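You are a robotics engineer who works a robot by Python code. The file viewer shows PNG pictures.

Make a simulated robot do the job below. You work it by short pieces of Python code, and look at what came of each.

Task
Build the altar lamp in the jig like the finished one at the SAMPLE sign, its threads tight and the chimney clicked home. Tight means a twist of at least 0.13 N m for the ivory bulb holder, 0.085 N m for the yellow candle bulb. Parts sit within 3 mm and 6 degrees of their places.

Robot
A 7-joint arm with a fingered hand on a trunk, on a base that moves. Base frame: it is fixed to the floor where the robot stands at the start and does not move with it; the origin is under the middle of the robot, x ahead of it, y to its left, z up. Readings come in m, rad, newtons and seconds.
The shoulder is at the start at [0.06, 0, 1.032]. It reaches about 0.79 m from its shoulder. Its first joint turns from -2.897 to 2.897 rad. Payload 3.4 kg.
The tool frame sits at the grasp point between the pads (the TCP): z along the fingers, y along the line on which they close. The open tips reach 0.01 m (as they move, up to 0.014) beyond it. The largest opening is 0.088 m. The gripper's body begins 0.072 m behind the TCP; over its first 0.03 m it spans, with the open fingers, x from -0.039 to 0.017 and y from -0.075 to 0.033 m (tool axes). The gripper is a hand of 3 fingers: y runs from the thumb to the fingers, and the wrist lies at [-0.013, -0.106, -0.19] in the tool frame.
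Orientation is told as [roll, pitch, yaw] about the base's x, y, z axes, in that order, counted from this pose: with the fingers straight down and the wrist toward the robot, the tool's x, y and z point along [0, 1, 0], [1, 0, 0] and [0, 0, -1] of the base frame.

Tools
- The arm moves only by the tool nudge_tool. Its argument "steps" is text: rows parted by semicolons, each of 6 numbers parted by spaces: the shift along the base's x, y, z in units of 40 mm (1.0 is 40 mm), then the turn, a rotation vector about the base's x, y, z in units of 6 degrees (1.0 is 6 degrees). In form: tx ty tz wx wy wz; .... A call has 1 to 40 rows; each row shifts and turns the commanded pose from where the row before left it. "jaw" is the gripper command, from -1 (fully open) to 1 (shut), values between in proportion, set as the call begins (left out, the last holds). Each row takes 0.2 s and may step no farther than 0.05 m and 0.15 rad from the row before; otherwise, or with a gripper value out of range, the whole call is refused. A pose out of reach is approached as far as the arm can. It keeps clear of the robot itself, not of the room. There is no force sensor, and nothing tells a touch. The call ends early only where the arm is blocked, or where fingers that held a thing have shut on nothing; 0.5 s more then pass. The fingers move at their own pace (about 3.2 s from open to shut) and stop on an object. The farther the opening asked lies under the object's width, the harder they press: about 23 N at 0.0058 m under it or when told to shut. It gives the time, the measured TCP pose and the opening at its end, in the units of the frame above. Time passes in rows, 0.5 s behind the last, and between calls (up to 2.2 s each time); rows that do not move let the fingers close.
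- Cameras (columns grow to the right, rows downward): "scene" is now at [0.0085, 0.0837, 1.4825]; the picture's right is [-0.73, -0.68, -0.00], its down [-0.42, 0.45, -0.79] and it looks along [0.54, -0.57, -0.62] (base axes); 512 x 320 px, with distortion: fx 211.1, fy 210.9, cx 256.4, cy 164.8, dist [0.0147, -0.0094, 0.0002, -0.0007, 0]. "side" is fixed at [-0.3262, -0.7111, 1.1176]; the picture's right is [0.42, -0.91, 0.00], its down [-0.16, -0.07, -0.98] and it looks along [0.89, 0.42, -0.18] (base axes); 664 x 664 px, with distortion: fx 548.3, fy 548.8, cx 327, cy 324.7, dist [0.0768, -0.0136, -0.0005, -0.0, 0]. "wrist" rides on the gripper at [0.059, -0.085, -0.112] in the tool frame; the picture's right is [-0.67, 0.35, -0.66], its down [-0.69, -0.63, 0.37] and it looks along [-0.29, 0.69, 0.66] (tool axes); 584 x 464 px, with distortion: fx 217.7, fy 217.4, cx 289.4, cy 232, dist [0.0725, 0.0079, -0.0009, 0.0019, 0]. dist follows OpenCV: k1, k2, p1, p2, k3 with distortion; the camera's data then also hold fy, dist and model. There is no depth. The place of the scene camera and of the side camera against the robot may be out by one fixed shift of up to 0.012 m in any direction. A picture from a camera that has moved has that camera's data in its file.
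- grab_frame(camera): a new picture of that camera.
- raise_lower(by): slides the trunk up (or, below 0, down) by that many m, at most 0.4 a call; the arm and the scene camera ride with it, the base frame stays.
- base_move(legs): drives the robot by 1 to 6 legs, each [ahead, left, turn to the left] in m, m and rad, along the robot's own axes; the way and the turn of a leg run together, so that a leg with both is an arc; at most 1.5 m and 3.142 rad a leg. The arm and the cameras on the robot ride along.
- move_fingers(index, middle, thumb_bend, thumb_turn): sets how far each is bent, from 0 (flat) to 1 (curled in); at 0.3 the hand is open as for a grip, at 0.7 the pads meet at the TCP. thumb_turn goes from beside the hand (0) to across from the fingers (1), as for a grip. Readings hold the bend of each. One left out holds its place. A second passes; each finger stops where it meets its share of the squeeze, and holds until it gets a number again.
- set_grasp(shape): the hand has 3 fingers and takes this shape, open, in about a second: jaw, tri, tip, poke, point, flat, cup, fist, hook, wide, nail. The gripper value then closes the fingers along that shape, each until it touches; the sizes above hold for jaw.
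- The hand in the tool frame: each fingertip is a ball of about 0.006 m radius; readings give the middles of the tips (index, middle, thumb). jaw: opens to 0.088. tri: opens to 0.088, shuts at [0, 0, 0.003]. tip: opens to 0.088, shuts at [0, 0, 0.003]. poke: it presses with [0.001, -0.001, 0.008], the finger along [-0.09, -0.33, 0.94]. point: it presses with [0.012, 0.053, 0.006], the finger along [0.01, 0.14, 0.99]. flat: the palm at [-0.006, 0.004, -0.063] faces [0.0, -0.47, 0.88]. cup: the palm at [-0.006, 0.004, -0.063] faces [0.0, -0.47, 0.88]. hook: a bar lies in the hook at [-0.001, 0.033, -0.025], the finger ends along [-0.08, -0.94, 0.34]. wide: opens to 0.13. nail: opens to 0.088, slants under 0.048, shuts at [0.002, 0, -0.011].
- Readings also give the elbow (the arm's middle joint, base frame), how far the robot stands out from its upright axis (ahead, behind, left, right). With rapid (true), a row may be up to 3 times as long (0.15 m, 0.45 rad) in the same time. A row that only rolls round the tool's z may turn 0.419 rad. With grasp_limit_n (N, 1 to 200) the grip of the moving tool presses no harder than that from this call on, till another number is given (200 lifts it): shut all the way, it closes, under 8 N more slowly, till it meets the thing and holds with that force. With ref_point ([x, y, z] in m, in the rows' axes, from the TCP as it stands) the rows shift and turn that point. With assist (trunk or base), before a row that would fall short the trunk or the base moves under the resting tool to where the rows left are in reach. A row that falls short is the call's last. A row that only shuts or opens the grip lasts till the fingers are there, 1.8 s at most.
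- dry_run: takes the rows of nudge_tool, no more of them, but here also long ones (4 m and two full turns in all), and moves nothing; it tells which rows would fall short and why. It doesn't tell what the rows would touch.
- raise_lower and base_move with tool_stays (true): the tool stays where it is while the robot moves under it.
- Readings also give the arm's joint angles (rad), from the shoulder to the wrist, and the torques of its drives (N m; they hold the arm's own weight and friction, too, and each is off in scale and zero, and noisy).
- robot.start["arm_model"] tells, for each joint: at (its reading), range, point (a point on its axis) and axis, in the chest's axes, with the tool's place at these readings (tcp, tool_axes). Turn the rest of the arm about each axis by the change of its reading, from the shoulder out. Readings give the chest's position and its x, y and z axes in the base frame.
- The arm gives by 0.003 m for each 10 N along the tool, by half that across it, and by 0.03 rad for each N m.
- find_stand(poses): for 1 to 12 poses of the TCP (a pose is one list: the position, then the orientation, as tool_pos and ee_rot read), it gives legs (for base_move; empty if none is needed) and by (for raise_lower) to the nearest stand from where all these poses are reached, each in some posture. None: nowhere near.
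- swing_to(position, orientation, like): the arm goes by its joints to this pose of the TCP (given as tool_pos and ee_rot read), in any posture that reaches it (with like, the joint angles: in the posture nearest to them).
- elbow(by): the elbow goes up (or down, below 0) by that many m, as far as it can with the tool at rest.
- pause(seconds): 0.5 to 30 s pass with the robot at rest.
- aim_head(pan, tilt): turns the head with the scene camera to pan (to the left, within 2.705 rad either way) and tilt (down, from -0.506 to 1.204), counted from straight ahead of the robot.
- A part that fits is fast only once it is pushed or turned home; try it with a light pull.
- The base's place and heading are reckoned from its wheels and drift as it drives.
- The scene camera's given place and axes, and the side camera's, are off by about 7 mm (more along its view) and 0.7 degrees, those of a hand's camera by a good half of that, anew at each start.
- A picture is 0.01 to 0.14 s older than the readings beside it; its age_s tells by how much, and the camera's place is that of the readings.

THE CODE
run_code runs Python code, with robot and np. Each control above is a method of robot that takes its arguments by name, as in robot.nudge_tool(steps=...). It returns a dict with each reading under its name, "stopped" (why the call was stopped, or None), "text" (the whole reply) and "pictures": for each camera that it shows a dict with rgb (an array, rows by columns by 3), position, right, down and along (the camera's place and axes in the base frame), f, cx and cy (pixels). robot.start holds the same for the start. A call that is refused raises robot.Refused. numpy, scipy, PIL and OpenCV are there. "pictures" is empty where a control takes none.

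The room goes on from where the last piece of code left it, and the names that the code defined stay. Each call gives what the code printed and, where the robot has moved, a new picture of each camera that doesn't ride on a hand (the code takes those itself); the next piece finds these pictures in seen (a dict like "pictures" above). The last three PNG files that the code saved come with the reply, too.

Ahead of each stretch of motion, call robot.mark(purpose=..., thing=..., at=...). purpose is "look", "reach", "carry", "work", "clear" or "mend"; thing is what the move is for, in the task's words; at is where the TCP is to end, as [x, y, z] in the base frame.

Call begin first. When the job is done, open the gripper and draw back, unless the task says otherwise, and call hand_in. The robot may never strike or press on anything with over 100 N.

Request:
begin()

```text
The code runs in /workdir/runs/start0.
time_s: 0.0
tool_pos: [0.2116, -0.3133, 1.0368]
ee_rot: [-0.001, 0.0, 0.0]
opening: 0.0879
shape: jaw
bend: [0.3, 0.3, 0.3, 0.97]
fingertips: [[0.0051, 0.0497, 0.0017], [-0.0094, 0.0501, 0.0027], [0.0, -0.0496, 0.0003]]
joint angles: [0.41, -0.065, -0.99, 1.93, 0.628, 1.201, -1.623]
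joint torques: [-0.03, -3.23, -0.06, -4.98, 0.45, 0.05, 0.06]
elbow: [0.048, -0.0265, 1.2934]
trunk travel left (down, up): [-0.505, 0.085]
robot x, y, heading: [-0.0037, 0.0011, 0.001]
stands out: [0.275, 0.245, 0.239, 0.364]
chest position: [-0.0007, -0.0001, 1.0312]
chest axes: [[1.0, 0.0, 0.0008], [0.0, 1.0, -0.0001], [-0.0008, 0.0001, 1.0]]
head pan, tilt: [-0.819, 0.667]
at 0 s; pictures: scene, side
```

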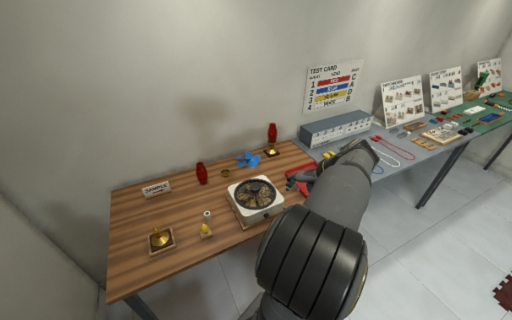

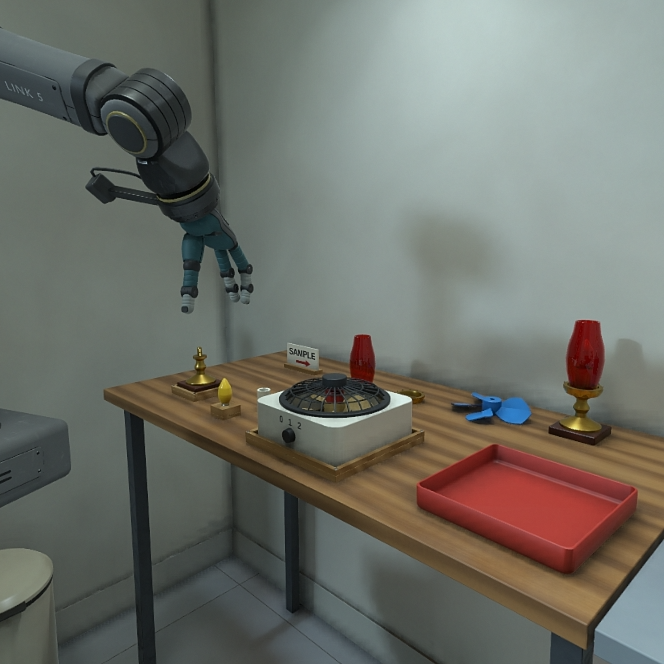

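```python
import cv2
from PIL import Image
s=robot.start
print(s.keys())
for k,v in s.items():
    if k not in('pictures','text'): print(k,v)
for c,p in s['pictures'].items():
    print(c,{k:(v if k!='rgb' else v.shape) for k,v in p.items()})
def crop(p,box,sc,name):
    im=Image.fromarray(p['rgb'] if isinstance(p,dict) else p).crop(box)
    im=im.resize((int(im.width*sc),int(im.height*sc)),Image.BICUBIC); im.save(name)
P0=s['pictures']
crop(P0['scene'],(130,110,310,270),6,'a.png')
crop(P0['side'],(150,310,440,450),4,'b.png')
crop(P0['side'],(520,300,650,460),6,'c.png')
```

```text
dict_keys(['stopped', 'text', 'time_s', 'tool_pos', 'ee_rot', 'opening', 'shape', 'bend', 'fingertips', 'joint angles', 'joint torques', 'elbow', 'trunk travel left (down, up)', 'robot x, y, heading', 'stands out', 'chest position', 'chest axes', 'head pan, tilt', 'pictures', 'arm_model'])
stopped None
time_s 0.0
tool_pos [0.2116, -0.3133, 1.0368]
ee_rot [-0.001, 0.0, 0.0]
opening 0.0879
shape jaw
bend [0.3, 0.3, 0.3, 0.97]
fingertips [[0.0051, 0.0497, 0.0017], [-0.0094, 0.0501, 0.0027], [0.0, -0.0496, 0.0003]]
joint angles [0.41, -0.065, -0.99, 1.93, 0.628, 1.201, -1.623]
joint torques [-0.03, -3.23, -0.06, -4.98, 0.45, 0.05, 0.06]
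elbow [0.048, -0.0265, 1.2934]
trunk travel left (down, up) [-0.505, 0.085]
robot x, y, heading [-0.0037, 0.0011, 0.001]
stands out [0.275, 0.245, 0.239, 0.364]
chest position [-0.0007, -0.0001, 1.0312]
chest axes [[1.0, 0.0, 0.0008], [0.0, 1.0, -0.0001], [-0.0008, 0.0001, 1.0]]
head pan, tilt [-0.819, 0.667]
arm_model {'at': [0.4105, -0.06528, -0.99013, 1.93103, 0.62902, 1.20079, -1.62298], 'range': [[-2.86234, 2.86234], [-1.46608, 2.05949], [-2.56563, 2.56563], [0.03491, 2.56563], [-2.86234, 2.86234], [-2.00713, 2.00713], [-3.00197, 3.00197]], 'point': [[0.0607, -0.0001, -0.1532], [0.0609, -0.0001, 0.0003], [0.0563, 0.0019, 0.0783], [0.0513, -0.0271, 0.2614], [0.0692, -0.1307, 0.2621], [0.1068, -0.3273, 0.1949], [0.1489, -0.3273, 0.1389]], 'axis': [[-0.0008, 0.0001, -1.0], [0.399, 0.9169, -0.0003], [-0.059, 0.0259, 0.9979], [0.9839, 0.1702, 0.0537], [0.1784, -0.931, -0.3184], [0.7981, -0.0523, 0.6002], [0.6011, 0.0001, -0.7992]], 'slides': [False, False, False, False, False, False, False], 'tcp': [0.2126, -0.3146, 0.005], 'tool_axes': [[0.0, 1.0, 0.0002], [1.0, 0.0, -0.0009], [-0.0009, 0.0002, -1.0]]}
scene {'position': array([0.0085, 0.0837, 1.4825]), 'right': array([-7.296e-01, -6.839e-01, -6.000e-04]), 'down': array([-0.4227,  0.4516, -0.7857]), 'along': array([ 0.5376, -0.573 , -0.6186]), 'f': 211.1, 'cx': 256.4, 'cy': 164.8, 'fy': 210.9, 'dist': array([ 0.0147, -0.0094,  0.0002, -0.0007,  0.    ]), 'model': 'radial', 'age_s': 0.017, 'rgb': (320, 512, 3)}
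wrist {'position': array([ 0.1267, -0.2549,  1.1485]), 'right': array([ 0.3477, -0.6699,  0.656 ]), 'down': array([-0.6296, -0.6853, -0.3661]), 'along': array([ 0.6947, -0.2857, -0.66  ]), 'f': 217.7, 'cx': 289.4, 'cy': 232.0, 'fy': 217.4, 'dist': array([ 0.0725,  0.0079, -0.0009,  0.0019,  0.    ]), 'model': 'radial', 'age_s': 0.033, 'rgb': (464, 584, 3)}
side {'position': array([-0.3262, -0.7111,  1.1176]), 'right': array([ 0.4222, -0.9065,  0.    ]), 'down': array([-0.1601, -0.0746, -0.9843]), 'along': array([ 0.8922,  0.4156, -0.1767]), 'f': 548.3, 'cx': 327.0, 'cy': 324.7, 'fy': 548.8, 'dist': array([ 0.0768, -0.0136, -0.0005, -0.    ,  0.    ]), 'model': 'radial', 'age_s': 0.025, 'rgb': (664, 664, 3)}
at 0 s; pictures: a.png, b.png, c.png
```

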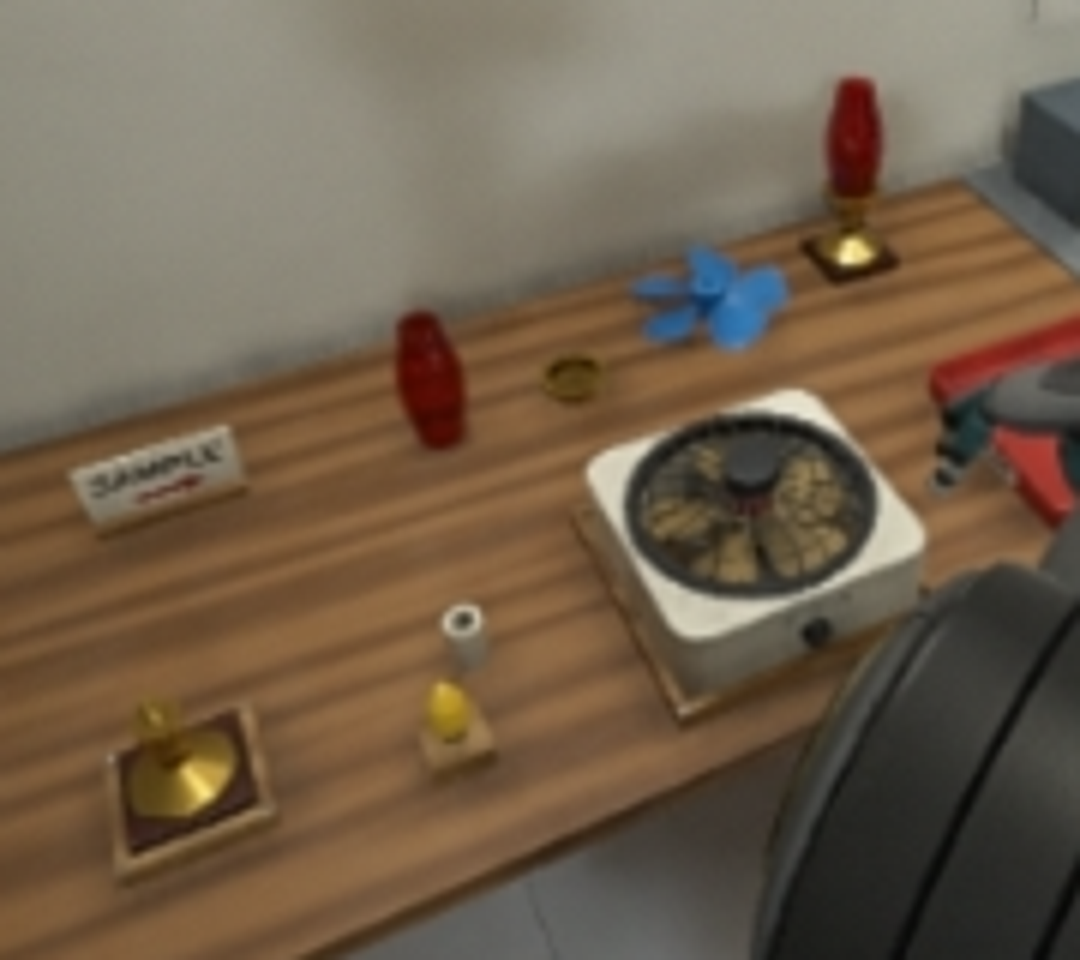

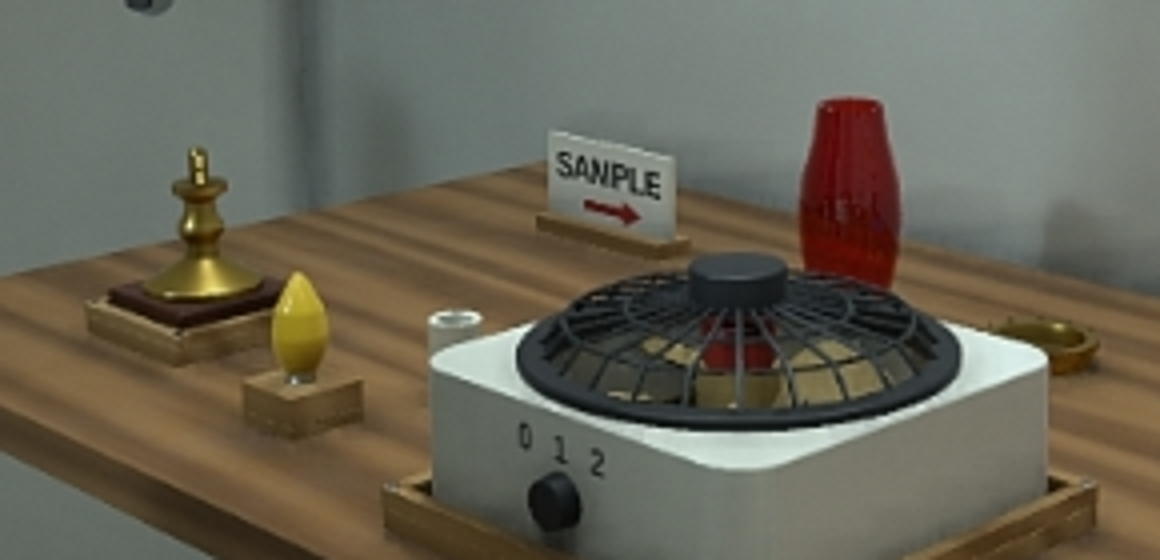

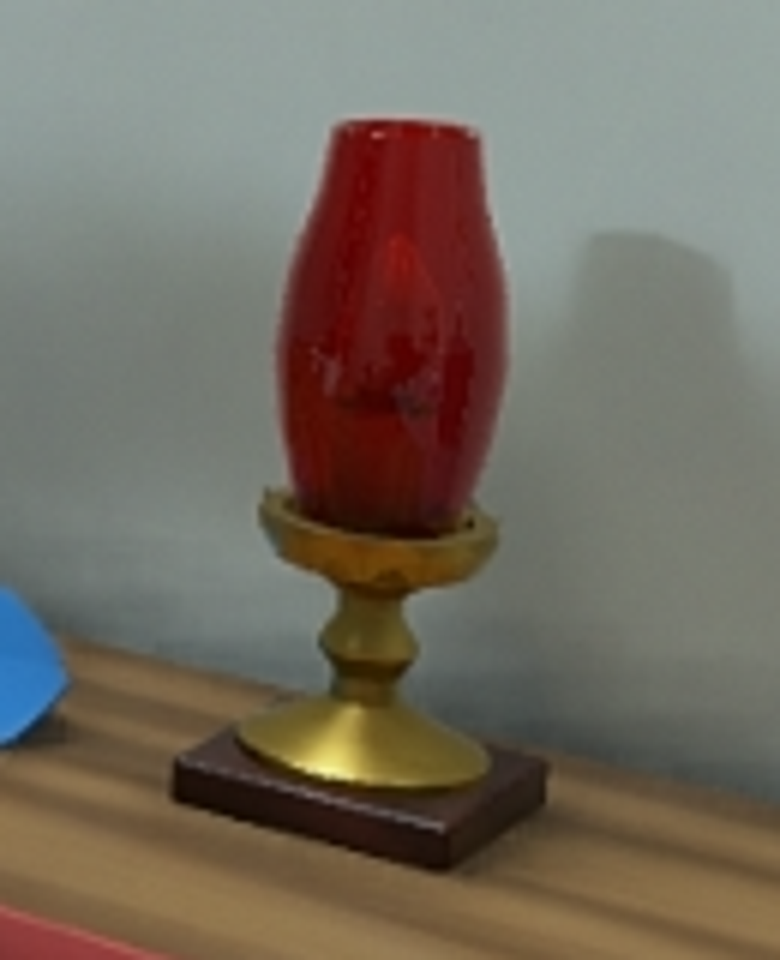

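```python
def Kof(p): return np.array([[p['f'],0,p['cx']],[0,p['fy'],p['cy']],[0,0,1.]])
def Rof(p): 
    R=np.stack([p['right'],p['down'],p['along']],1); u,_,vt=np.linalg.svd(R); return u@vt
def ray(p,uv):
    n=cv2.undistortPointsIter(np.array([[uv]],float),Kof(p),np.array(p['dist'],float),None,None,(3,100,1e-10))[0,0]
    d=Rof(p)@np.array([n[0],n[1],1]); return np.array(p['position'],float),d/np.linalg.norm(d)
def proj(p,X):
    X=np.atleast_2d(np.array(X,float)); Xc=(X-p['position'])@Rof(p)
    return cv2.projectPoints(Xc,np.zeros(3),np.zeros(3),Kof(p),np.array(p['dist'],float))[0][:,0]
def tri(obs):
    A=np.zeros((3,3));b=np.zeros(3);rs=[ray(p,uv) for p,uv in obs]
    for o,d in rs:
        M=np.eye(3)-np.outer(d,d);A+=M;b+=M@o
    X=np.linalg.solve(A,b)
    return X,[round(float(np.linalg.norm(np.cross(X-o,d))),4) for o,d in rs]
def onz(p,uv,z):
    o,d=ray(p,uv); return o+d*(z-o[2])/d[2]
np.set_printoptions(precision=4,suppress=True)
sc,sd=P0['scene'],P0['side']
A=lambda x,y:(130+x/6-.5,110+y/6-.5)
B=lambda x,y:(150+x/4-.5,310+y/4-.5)
C=lambda x,y:(520+x/6-.5,300+y/6-.5)
for n,a,b in [('stud top',A(148,700),B(197,148)),('bulb tip',A(446,683),B(298,270)),('holder top',A(462,620),B(455,318)),('chim top',A(418,323),B(850,101)),('cup',A(574,374),B(1045,332)),('sample top',A(856,84),C(408,128)),('fan knob',A(752,460),B(738,265)),('sample corner',A(835,283),C(174,800)),('sample corner2',A(899,266),C(448,868))]:
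    print(n,*tri([(sc,a),(sd,b)]))
crop(P0['wrist'],(0,0,584,464),2,'a.png')
```

```text
stud top [0.5673 0.0001 0.8703] [0.0034, 0.0034]
bulb tip [ 0.4705 -0.1307  0.8453] [0.0032, 0.0032]
holder top [ 0.5272 -0.1783  0.813 ] [0.0031, 0.0031]
chim top [ 0.7273 -0.2985  0.8901] [0.0043, 0.0043]
cup [ 0.6956 -0.4148  0.7876] [0.0057, 0.0057]
sample top [ 0.6434 -0.7166  0.9639] [0.003, 0.003]
fan knob [ 0.439  -0.3658  0.8838] [0.0016, 0.0016]
sample corner [ 0.623  -0.6735  0.7771] [0.0012, 0.0012]
sample corner2 [ 0.5972 -0.7388  0.7777] [0.003, 0.003]
at 0 s; pictures: a.png
```

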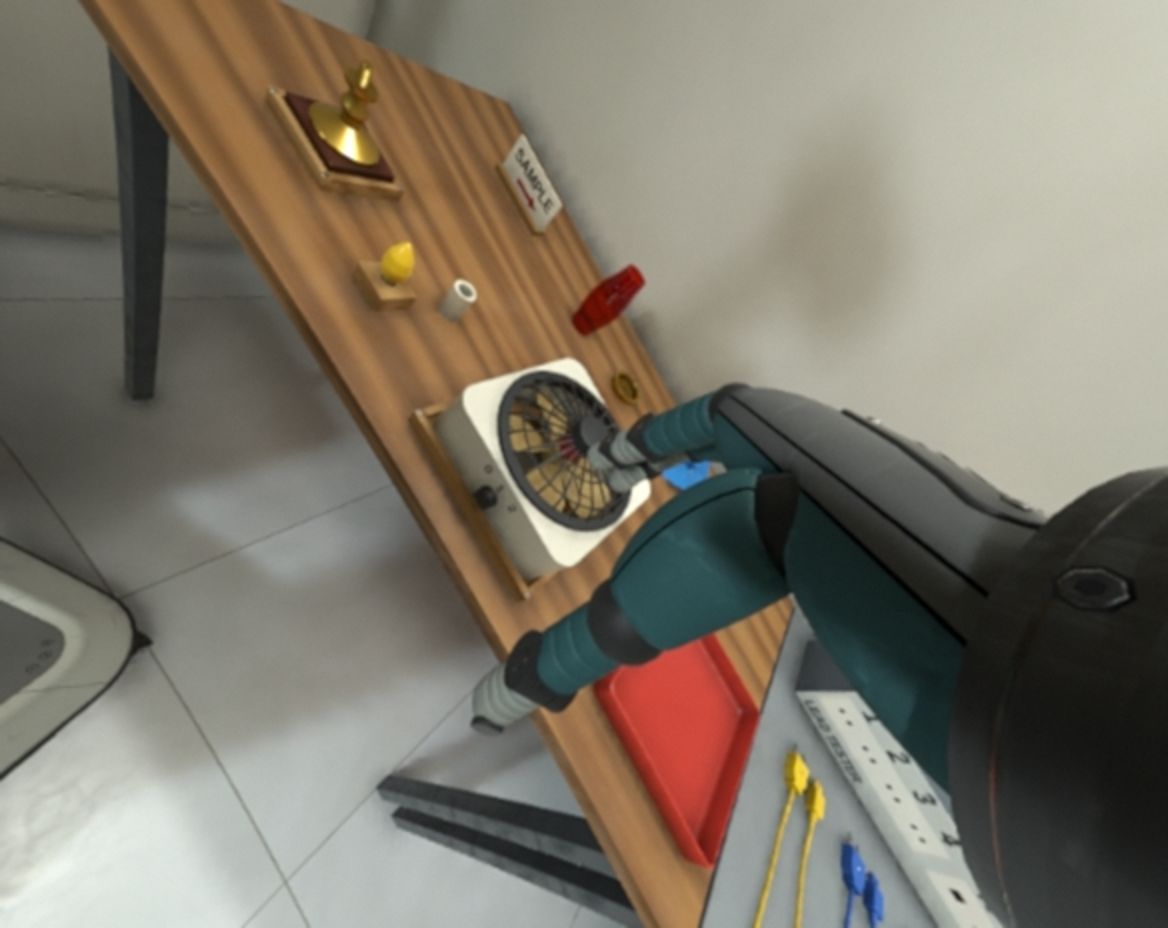

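```python
from PIL import ImageDraw
def zoom(p,c,hw,S=480,marks=None,gam=1.0):
    # returns an enlarged tile with pixel-coordinate ticks
    rgb=p['rgb'] if isinstance(p,dict) else p
    k=S/(2*hw)
    M=np.array([[k,0,S/2-k*c[0]],[0,k,S/2-k*c[1]]])
    im=cv2.warpAffine(rgb,M,(S,S),flags=cv2.INTER_CUBIC)
    if gam!=1: im=(255*(im/255.)**gam).astype(np.uint8)
    im=Image.fromarray(im);d=ImageDraw.Draw(im)
    st=5 if hw<=20 else 10 if hw<=50 else 20 if hw<=110 else 50
    for u in range(int(np.ceil((c[0]-hw)/st)*st),int(c[0]+hw)+1,st):
        x=S/2+k*(u-c[0]);d.line([(x,0),(x,7)],fill=(0,255,255));d.text((x+2,6),str(u),fill=(0,255,255))
    for v in range(int(np.ceil((c[1]-hw)/st)*st),int(c[1]+hw)+1,st):
        y=S/2+k*(v-c[1]);d.line([(0,y),(7,y)],fill=(0,255,255));d.text((9,y-5),str(v),fill=(0,255,255))
    if marks is not None:
        for m in marks:
            x=S/2+k*(m[0]-c[0]);y=S/2+k*(m[1]-c[1]);d.ellipse([x-1,y-1,x+1,y+1],fill=(0,255,0))
    return im
def sheet(tiles,name,nc=3):
    w,h=tiles[0].size;nr=-(-len(tiles)//nc);nc=min(nc,len(tiles))
    im=Image.new('RGB',(w*nc,h*nr))
    for i,t in enumerate(tiles): im.paste(t,(w*(i%nc),h*(i//nc)))
    im.save(name)
def grab(c): return robot.grab_frame(camera=c)['pictures'][c]
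g=[grab('side') for i in range(2)]
print(np.abs(g[0]['rgb'].astype(int)-g[1]['rgb']).mean(),np.abs(g[0]['rgb'].astype(int)-sd['rgb']).mean())
wr=P0['wrist']
pts={'stud':[.567,0,.83],'bulb':[.4705,-.1307,.815],'holder':[.527,-.178,.795],'cup':[.6956,-.4148,.785],'chim':[.727,-.2985,.835]}
sheet([zoom(p,proj(p,pts[n])[0],h) for n,hs in [('stud',(20,35,40)),('bulb',(15,25,25))] for p,h in zip((sc,sd,wr),hs)],'a.png')
sheet([zoom(p,proj(p,pts[n])[0],h) for n,hs in [('holder',(10,15,15)),('cup',(10,20,15))] for p,h in zip((sc,sd,wr),hs)],'b.png')
sheet([zoom(p,proj(p,pts[n])[0],h) for n,hs in [('chim',(15,35,25))] for p,h in zip((sc,sd,wr),hs)],'c.png')
```

```text
0.7988958847437945 0.7986789023564136
at 0 s; pictures: a.png, b.png, c.png
```

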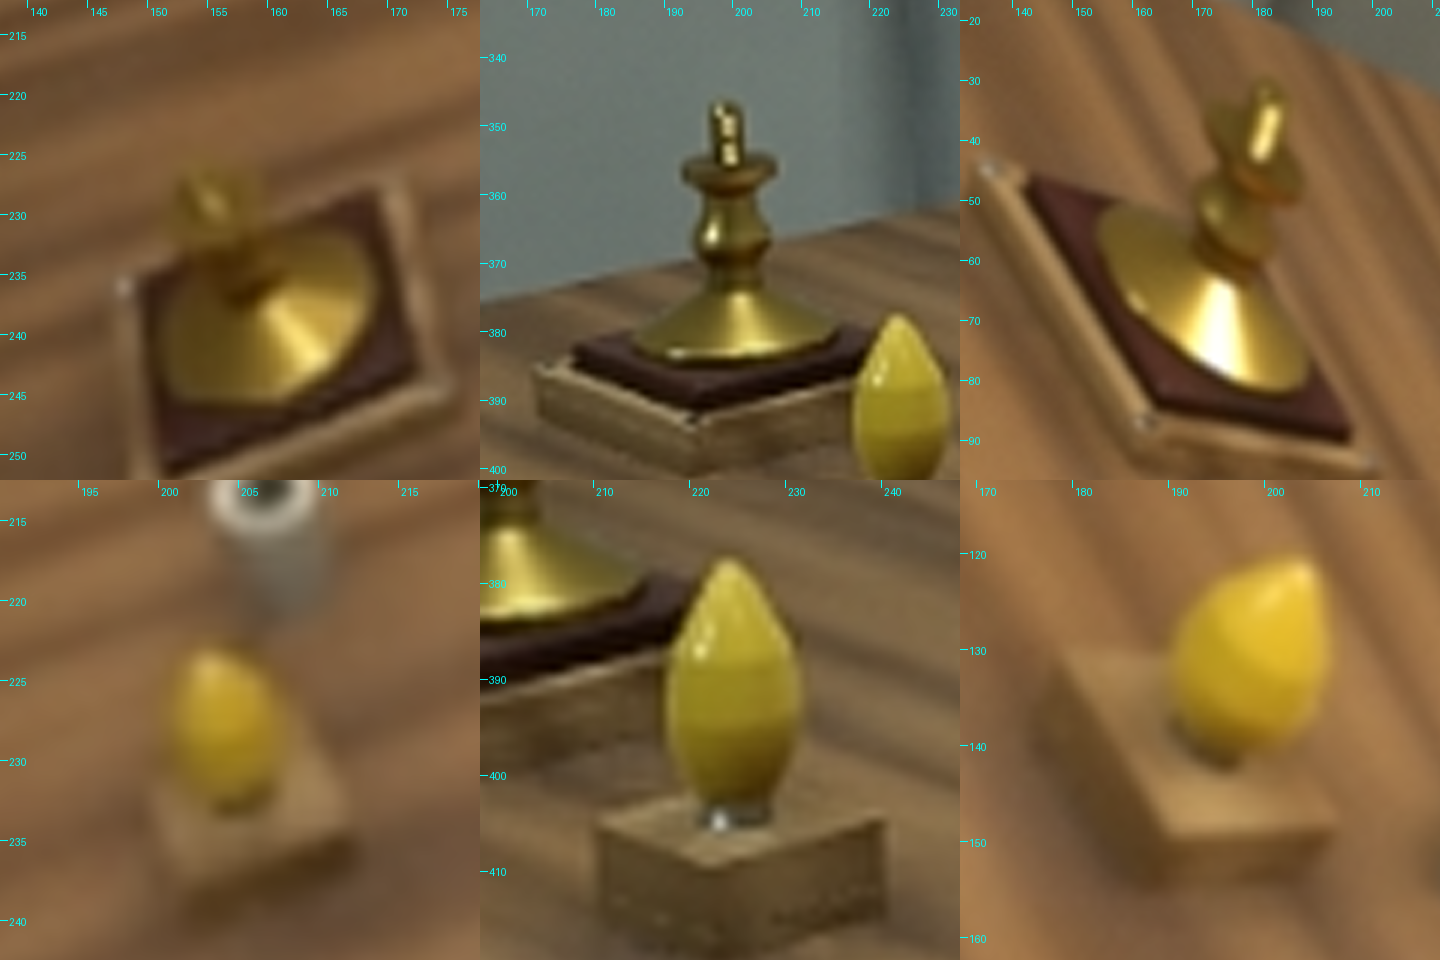

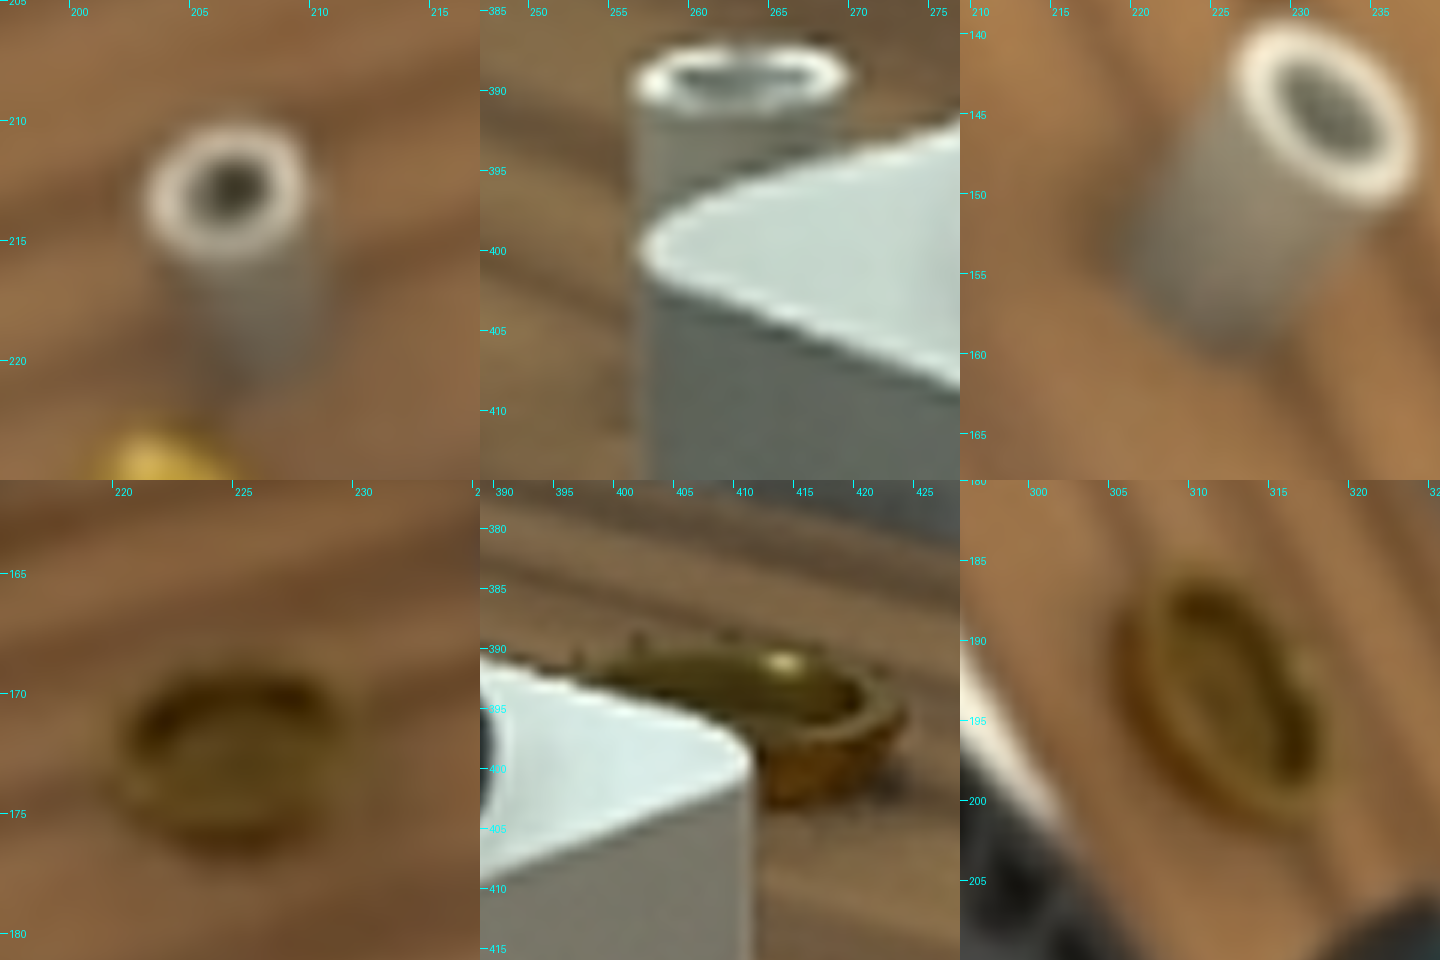

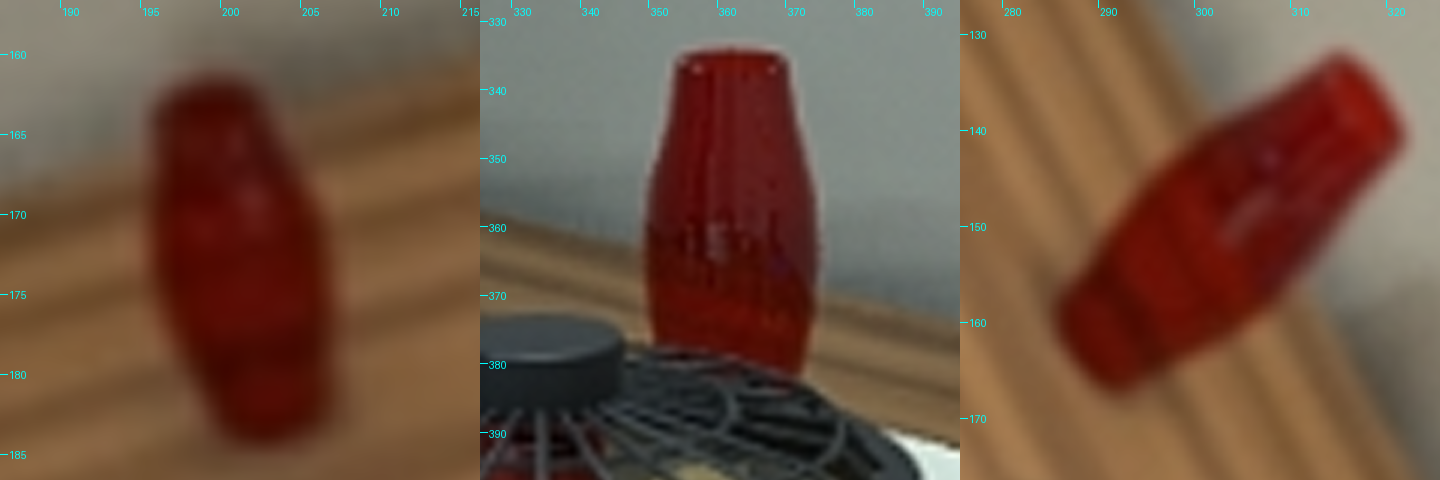

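```python
from scipy.spatial.transform import Rotation as Rot
from scipy.optimize import least_squares
obs={'stud top':[(154.3,227.3),(198.7,346.8),(183.2,31.5)],
'bulb tip':[(203.2,223.3),(223.9,377.5),(204.2,120.6)],
'holder top':[(206.6,212.9),(263.3,389.2),(232.2,145.0)],
'cup':[(225.0,172.1),(410.5,393.8),(313.2,193.5)],
'chim top':[(199.2,163.6),(362,335.4),(317.8,136.8)],
'jig a':[(148.0,236.0),(172.2,385.6),(136,44.7)],
'jig b':[None,(194.3,392.6),(161.8,87)]}
for n,o in obs.items():
    print(n,*tri([(p,uv) for p,uv in zip((sc,sd,wr),o) if uv]), tri([(sd,o[1]),(wr,o[2])])[0])
for uv in [(103,390),(589,625),(287,351),(663,440)]: print('side',uv,onz(sd,uv,.775))
for uv in [(107,299),(111,191),(290,140),(255,234)]: print('scene',uv,onz(sc,uv,.775))
print('leg',onz(wr,(70,198),0),onz(wr,(193,393),0))
R0=np.array([[0,1,0],[1,0,0],[0,0,-1.]]).T
def Rtool(rpy): return Rot.from_euler('xyz',rpy).as_matrix()@R0
tips=np.array(s['tool_pos'])+np.array(s['fingertips'])@Rtool(s['ee_rot']).T
sheet([zoom(sd,(218,285),45,700,proj(sd,tips)),zoom(sc,(305,185),30,700,proj(sc,tips))],'a.png')
sheet([zoom(wr,(310,230),30,700,proj(wr,tips)),zoom(wr,(250,350),30,700,proj(wr,tips))],'b.png')
print(robot.find_stand(poses=[[.696,-.415,.785,0,0,-.5],[.727,-.2985,.87,0,0,-.4],[.567,0,.88,0,0,0],[.567,0,1.08,0,0,0]]))
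```

```text
stud top [ 0.5687 -0.0002  0.8728] [0.0098, 0.0019, 0.0096] [0.5878 0.0088 0.869 ]
bulb tip [ 0.476  -0.1288  0.8472] [0.0069, 0.0023, 0.0084] [ 0.4905 -0.1228  0.8425]
holder top [ 0.5297 -0.1786  0.8153] [0.0067, 0.0014, 0.0071] [ 0.5395 -0.1765  0.8133]
cup [ 0.6977 -0.4149  0.7875] [0.008, 0.0028, 0.0056] [ 0.7028 -0.4168  0.789 ]
chim top [ 0.7277 -0.299   0.8924] [0.0076, 0.0021, 0.0069] [ 0.7352 -0.2998  0.8935]
jig a [0.5607 0.0445 0.8032] [0.0331, 0.0219, 0.0116] [0.5677 0.0661 0.7824]
jig b [ 0.5343 -0.0165  0.7864] [0.0022, 0.0022] [ 0.5343 -0.0165  0.7864]
side (103, 390) [0.4977 0.194  0.775 ]
side (589, 625) [ 0.1661 -0.7321  0.775 ]
side (287, 351) [0.9807 0.0208 0.775 ]
side (663, 440) [ 0.6809 -0.838   0.775 ]
scene (107, 299) [0.5055 0.206  0.775 ]
scene (111, 191) [0.9827 0.035  0.775 ]
scene (290, 140) [ 0.6419 -0.9042  0.775 ]
scene (255, 234) [ 0.3347 -0.256   0.775 ]
leg [0.5558 0.1632 0.    ] [ 0.2258 -0.7217  0.    ]
{'stopped': None, 'text': 'legs: [[0.15, -0.15, 0.0]]\nby: 0.0', 'legs': [[0.15, -0.15, 0.0]], 'by': 0.0, 'pictures': {}}
at 0 s; pictures: scene, side, a.png, b.png
```

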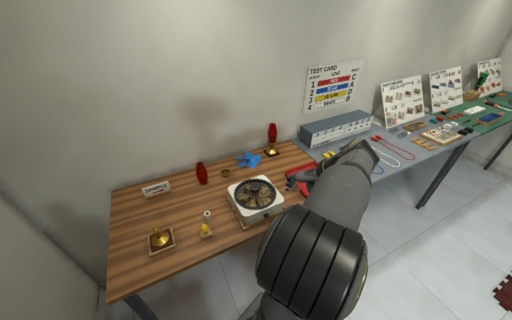

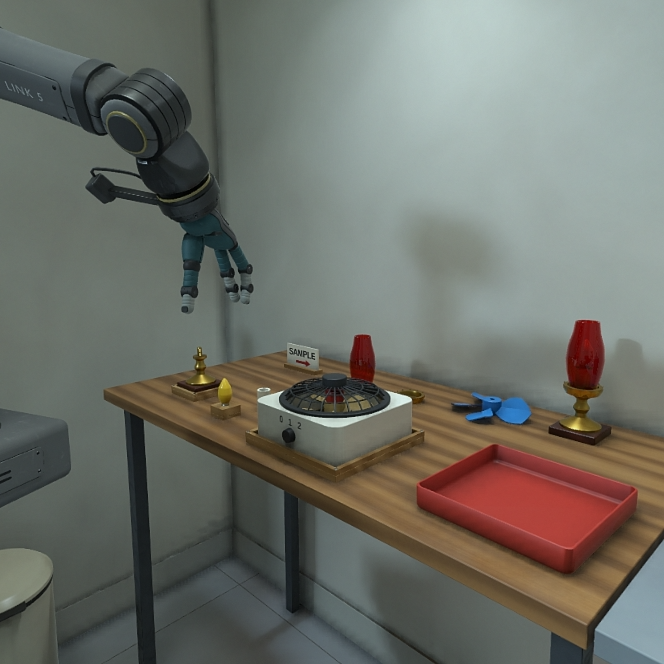

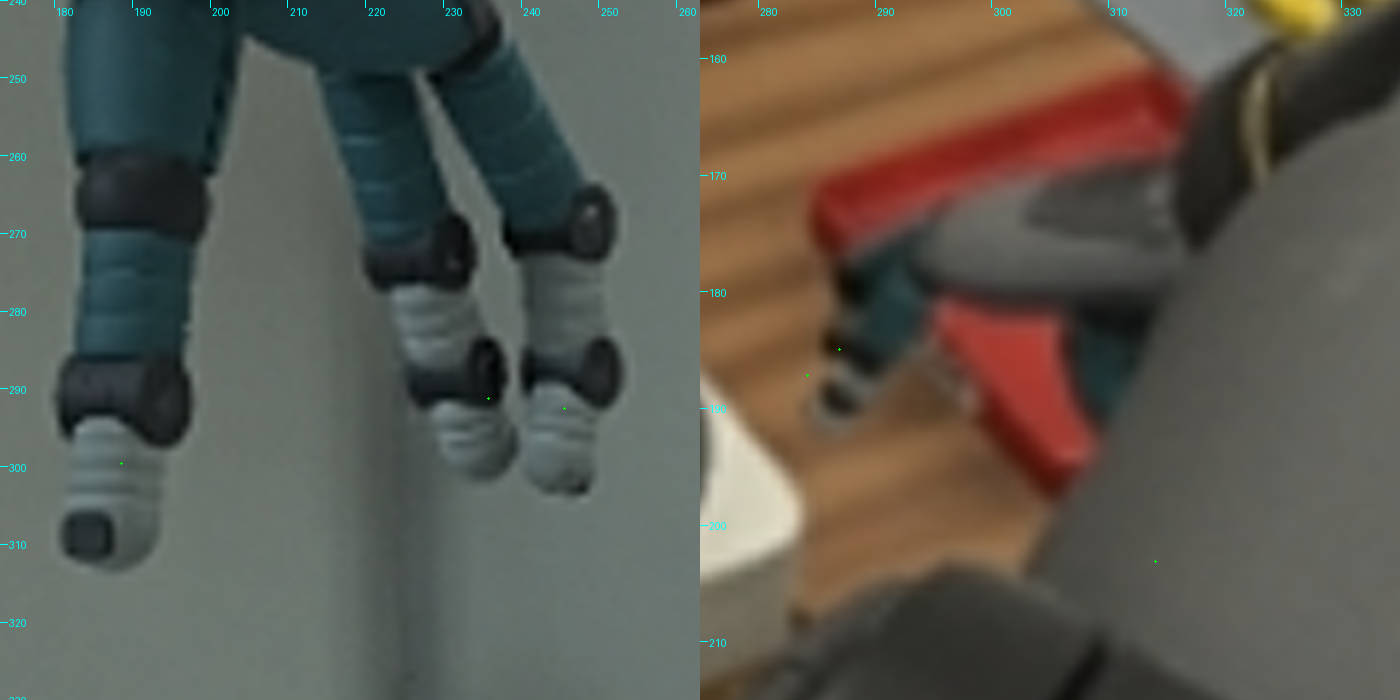

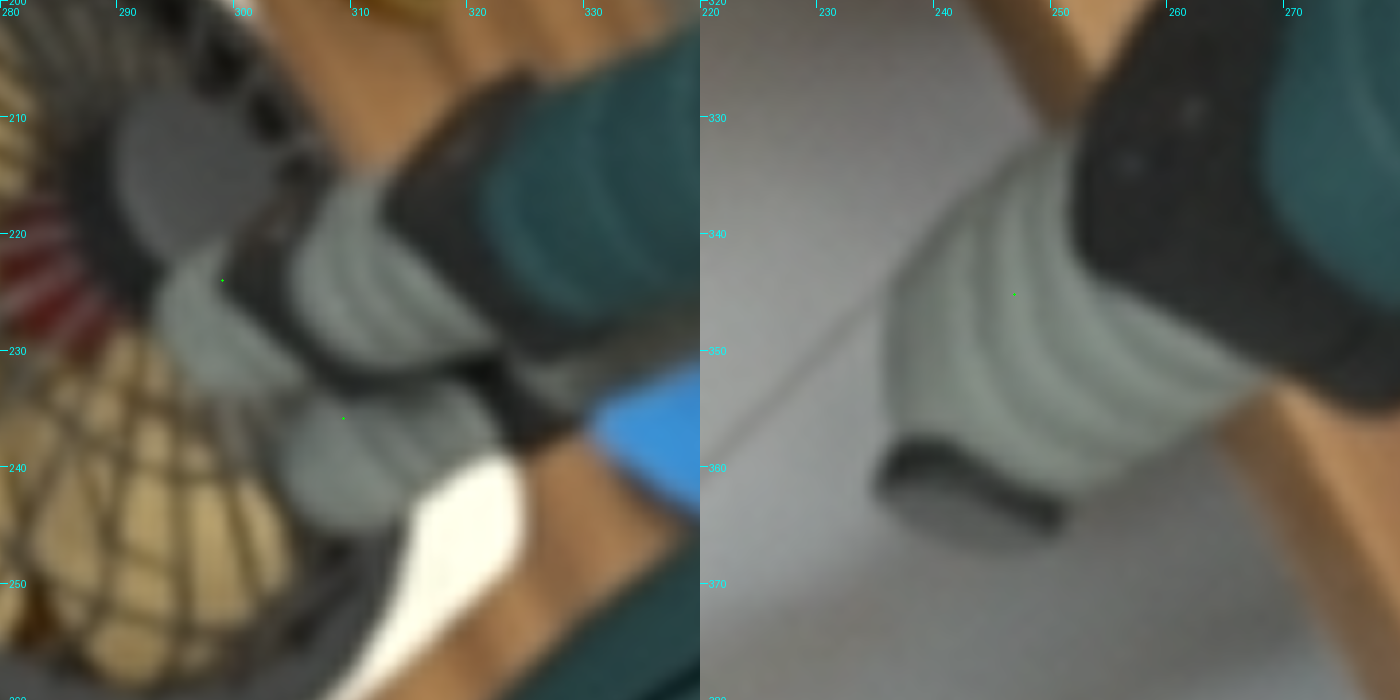

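```python
am=s['arm_model'];q0=np.array(am['at']);AX=np.array(am['axis']);PT=np.array(am['point']);RNG=np.array(am['range'])
AX=AX/np.linalg.norm(AX,axis=1)[:,None]
def fk(q,full=False):
    R=np.eye(3);t=np.zeros(3);ax=[];pt=[]
    for i in range(7):
        ax.append(R@AX[i]);pt.append(R@PT[i]+t)
        Ri=Rot.from_rotvec(AX[i]*(q[i]-q0[i])).as_matrix()
        t=t+R@(PT[i]-Ri@PT[i]);R=R@Ri
    p=R@np.array(am['tcp'])+t;Rt=R@np.array(am['tool_axes']).T
    return (p,Rt,np.array(ax),np.array(pt)) if full else (p,Rt)
def fmt(rows): return '; '.join(' '.join('%.4f'%v for v in list(np.array(r[:3])/.04)+list(np.degrees(r[3:])/6)) for r in rows)
p0=np.array(s['tool_pos'])
import time
for d in (.35,.42,.5):
  for sg in (1,-1):
    t=time.time()
    tgt=np.array([.06+d,0,.90])
    rows=[list(tgt-p0)+[0,0,0]]+[[0,0,0,0,0,sg*np.radians(10)]]*24
    r=robot.dry_run(steps=fmt(rows)); print(d,sg,r['text'][:600],time.time()-t)
```

```text
0.35 1 would fall short: row 24, 25 (row 24: joint 6, 7 at its end (1 is at the shoulder); short by 0.003 m and 0.087 rad; another posture of the arm reaches the last pose; with assist the robot looks for a place from which the rows are in reach)
fingertips at the last pose, as now bent (base frame): [[0.39, -0.046, 0.898], [0.377, -0.04, 0.897], [0.435, 0.042, 0.899]] 0.4024691581726074
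0.35 -1 would fall short: row 24, 25 (row 24: joint 6, 7 at its end (1 is at the shoulder); short by 0.002 m and 0.209 rad; another posture of the arm reaches the last pose; with assist the robot looks for a place from which the rows are in reach)
fingertips at the last pose, as now bent (base frame): [[0.381, 0.039, 0.898], [0.393, 0.047, 0.897], [0.435, -0.045, 0.899]] 0.4281024932861328
0.42 1 would fall short: row 22, 23, 24, 25 (row 22: joint 6, 7 at its end (1 is at the shoulder); short by 0.002 m and 0.105 rad; another posture of the arm reaches the last pose; with assist the robot looks for a place from which the rows are in reach)
fingertips at the last pose, as now bent (base frame): [[0.46, -0.046, 0.898], [0.447, -0.04, 0.897], [0.505, 0.042, 0.899]] 0.4000551700592041
0.42 -1 would fall short: row 22, 23, 24, 25 (row 22: joint 6, 7 at its end (1 is at the shoulder); short by 0.003 m and 0.209 rad; another posture of the arm reaches the last pose; with assist the robot looks for a place from which the rows are in reach)
fingertips at the last pose, as now bent (base frame): [[0.451, 0.039, 0.898], [0.463, 0.047, 0.897], [0.505, -0.045, 0.899]] 0.4062080383300781
0.5 1 would fall short: row 14, 15, 16, 17, 18, 19, 20, 21, 22, 23, 24, 25 (row 14: the arm is stretched; short by 0.003 m and 0.122 rad; another posture of the arm reaches the last pose; with assist the robot looks for a place from which the rows are in reach)
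fingertips at the last pose, as now bent (base frame): [[0.54, -0.046, 0.898], [0.527, -0.04, 0.897], [0.585, 0.042, 0.899]] 0.3827788829803467
0.5 -1 would fall short: row 15, 16, 17, 18, 19, 20, 21, 22, 23, 24, 25 (row 15: joint 6 at its end (1 is at the shoulder); short by 0.0 m and 0.087 rad; another posture of the arm reaches the last pose; with assist the robot looks for a place from which the rows are in reach)
fingertips at the last pose, as now bent (base frame): [[0.531, 0.039, 0.898], [0.543, 0.047, 0.897], [0.585, -0.045, 0.899]] 0.3900768756866455
at 0 s; pictures: scene, side
```

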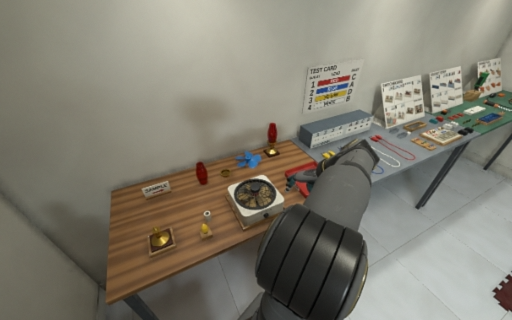

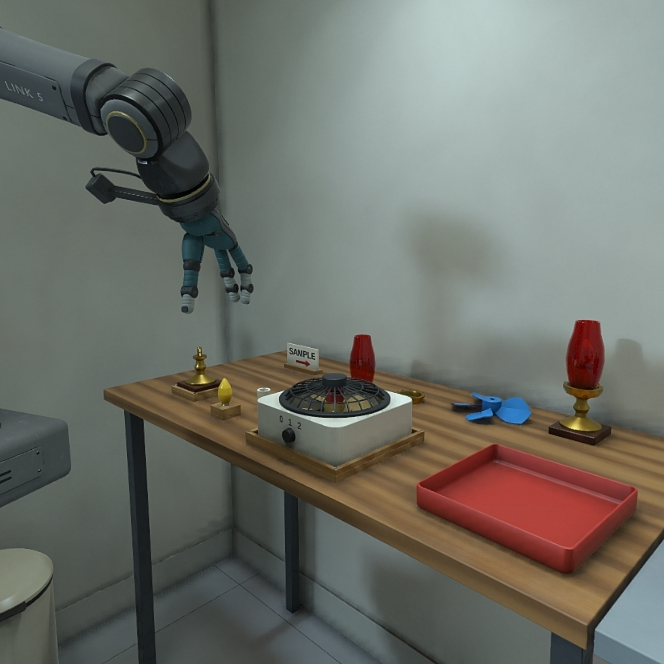

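```python
for uv in [(70,440),(66,420),(70,470),(54,575)]:
    o,d=ray(sd,uv);print(uv,[o+d*(y-o[1])/d[1] for y in(-.12,0,.12)])
for z in (.2,.3,.4):print(onz(wr,(67,312),z))
# joint camera refinement
def adj(p,x):
    q=dict(p);R=Rof(p);R2=R@Rot.from_rotvec(x[3:]).as_matrix()
    q['position']=np.array(p['position'])+R@x[:3];q['right'],q['down'],q['along']=R2.T
    return q
obs['jig a']=[(148.0,236.0),None,None];obs.pop('jig a')
sheet([zoom(sc,(161,242),20,600),zoom(sc,(157,190),20,600),zoom(sc,(255,205),35,600),zoom(wr,(168,70),40,600),zoom(wr,(266,92),30,600),zoom(wr,(265,240),70,600)],'a.png')
sheet([zoom(sd,(303,358),25,600),zoom(sd,(335,430),100,600),zoom(sd,(527,505),120,600),zoom(wr,(340,375),70,600),zoom(sc,(130,260),70,600),zoom(sc,(295,160),30,600)],'b.png')
```

```text
(70, 440) [array([ 0.1546, -0.12  ,  0.8429]), array([0.2522, 0.    , 0.7872]), array([0.3498, 0.12  , 0.7314])]
(66, 420) [array([ 0.151 , -0.12  ,  0.8712]), array([0.2479, 0.    , 0.8211]), array([0.3448, 0.12  , 0.7711])]
(70, 470) [array([ 0.1514, -0.12  ,  0.8032]), array([0.2483, 0.    , 0.7394]), array([0.3453, 0.12  , 0.6756])]
(54, 575) [array([ 0.1183, -0.12  ,  0.6763]), array([0.2086, 0.    , 0.5867]), array([0.2988, 0.12  , 0.4972])]
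[ 0.2271 -0.1769  0.2   ]
[ 0.2165 -0.1851  0.3   ]
[ 0.2059 -0.1933  0.4   ]
at 0 s; pictures: a.png, b.png
```

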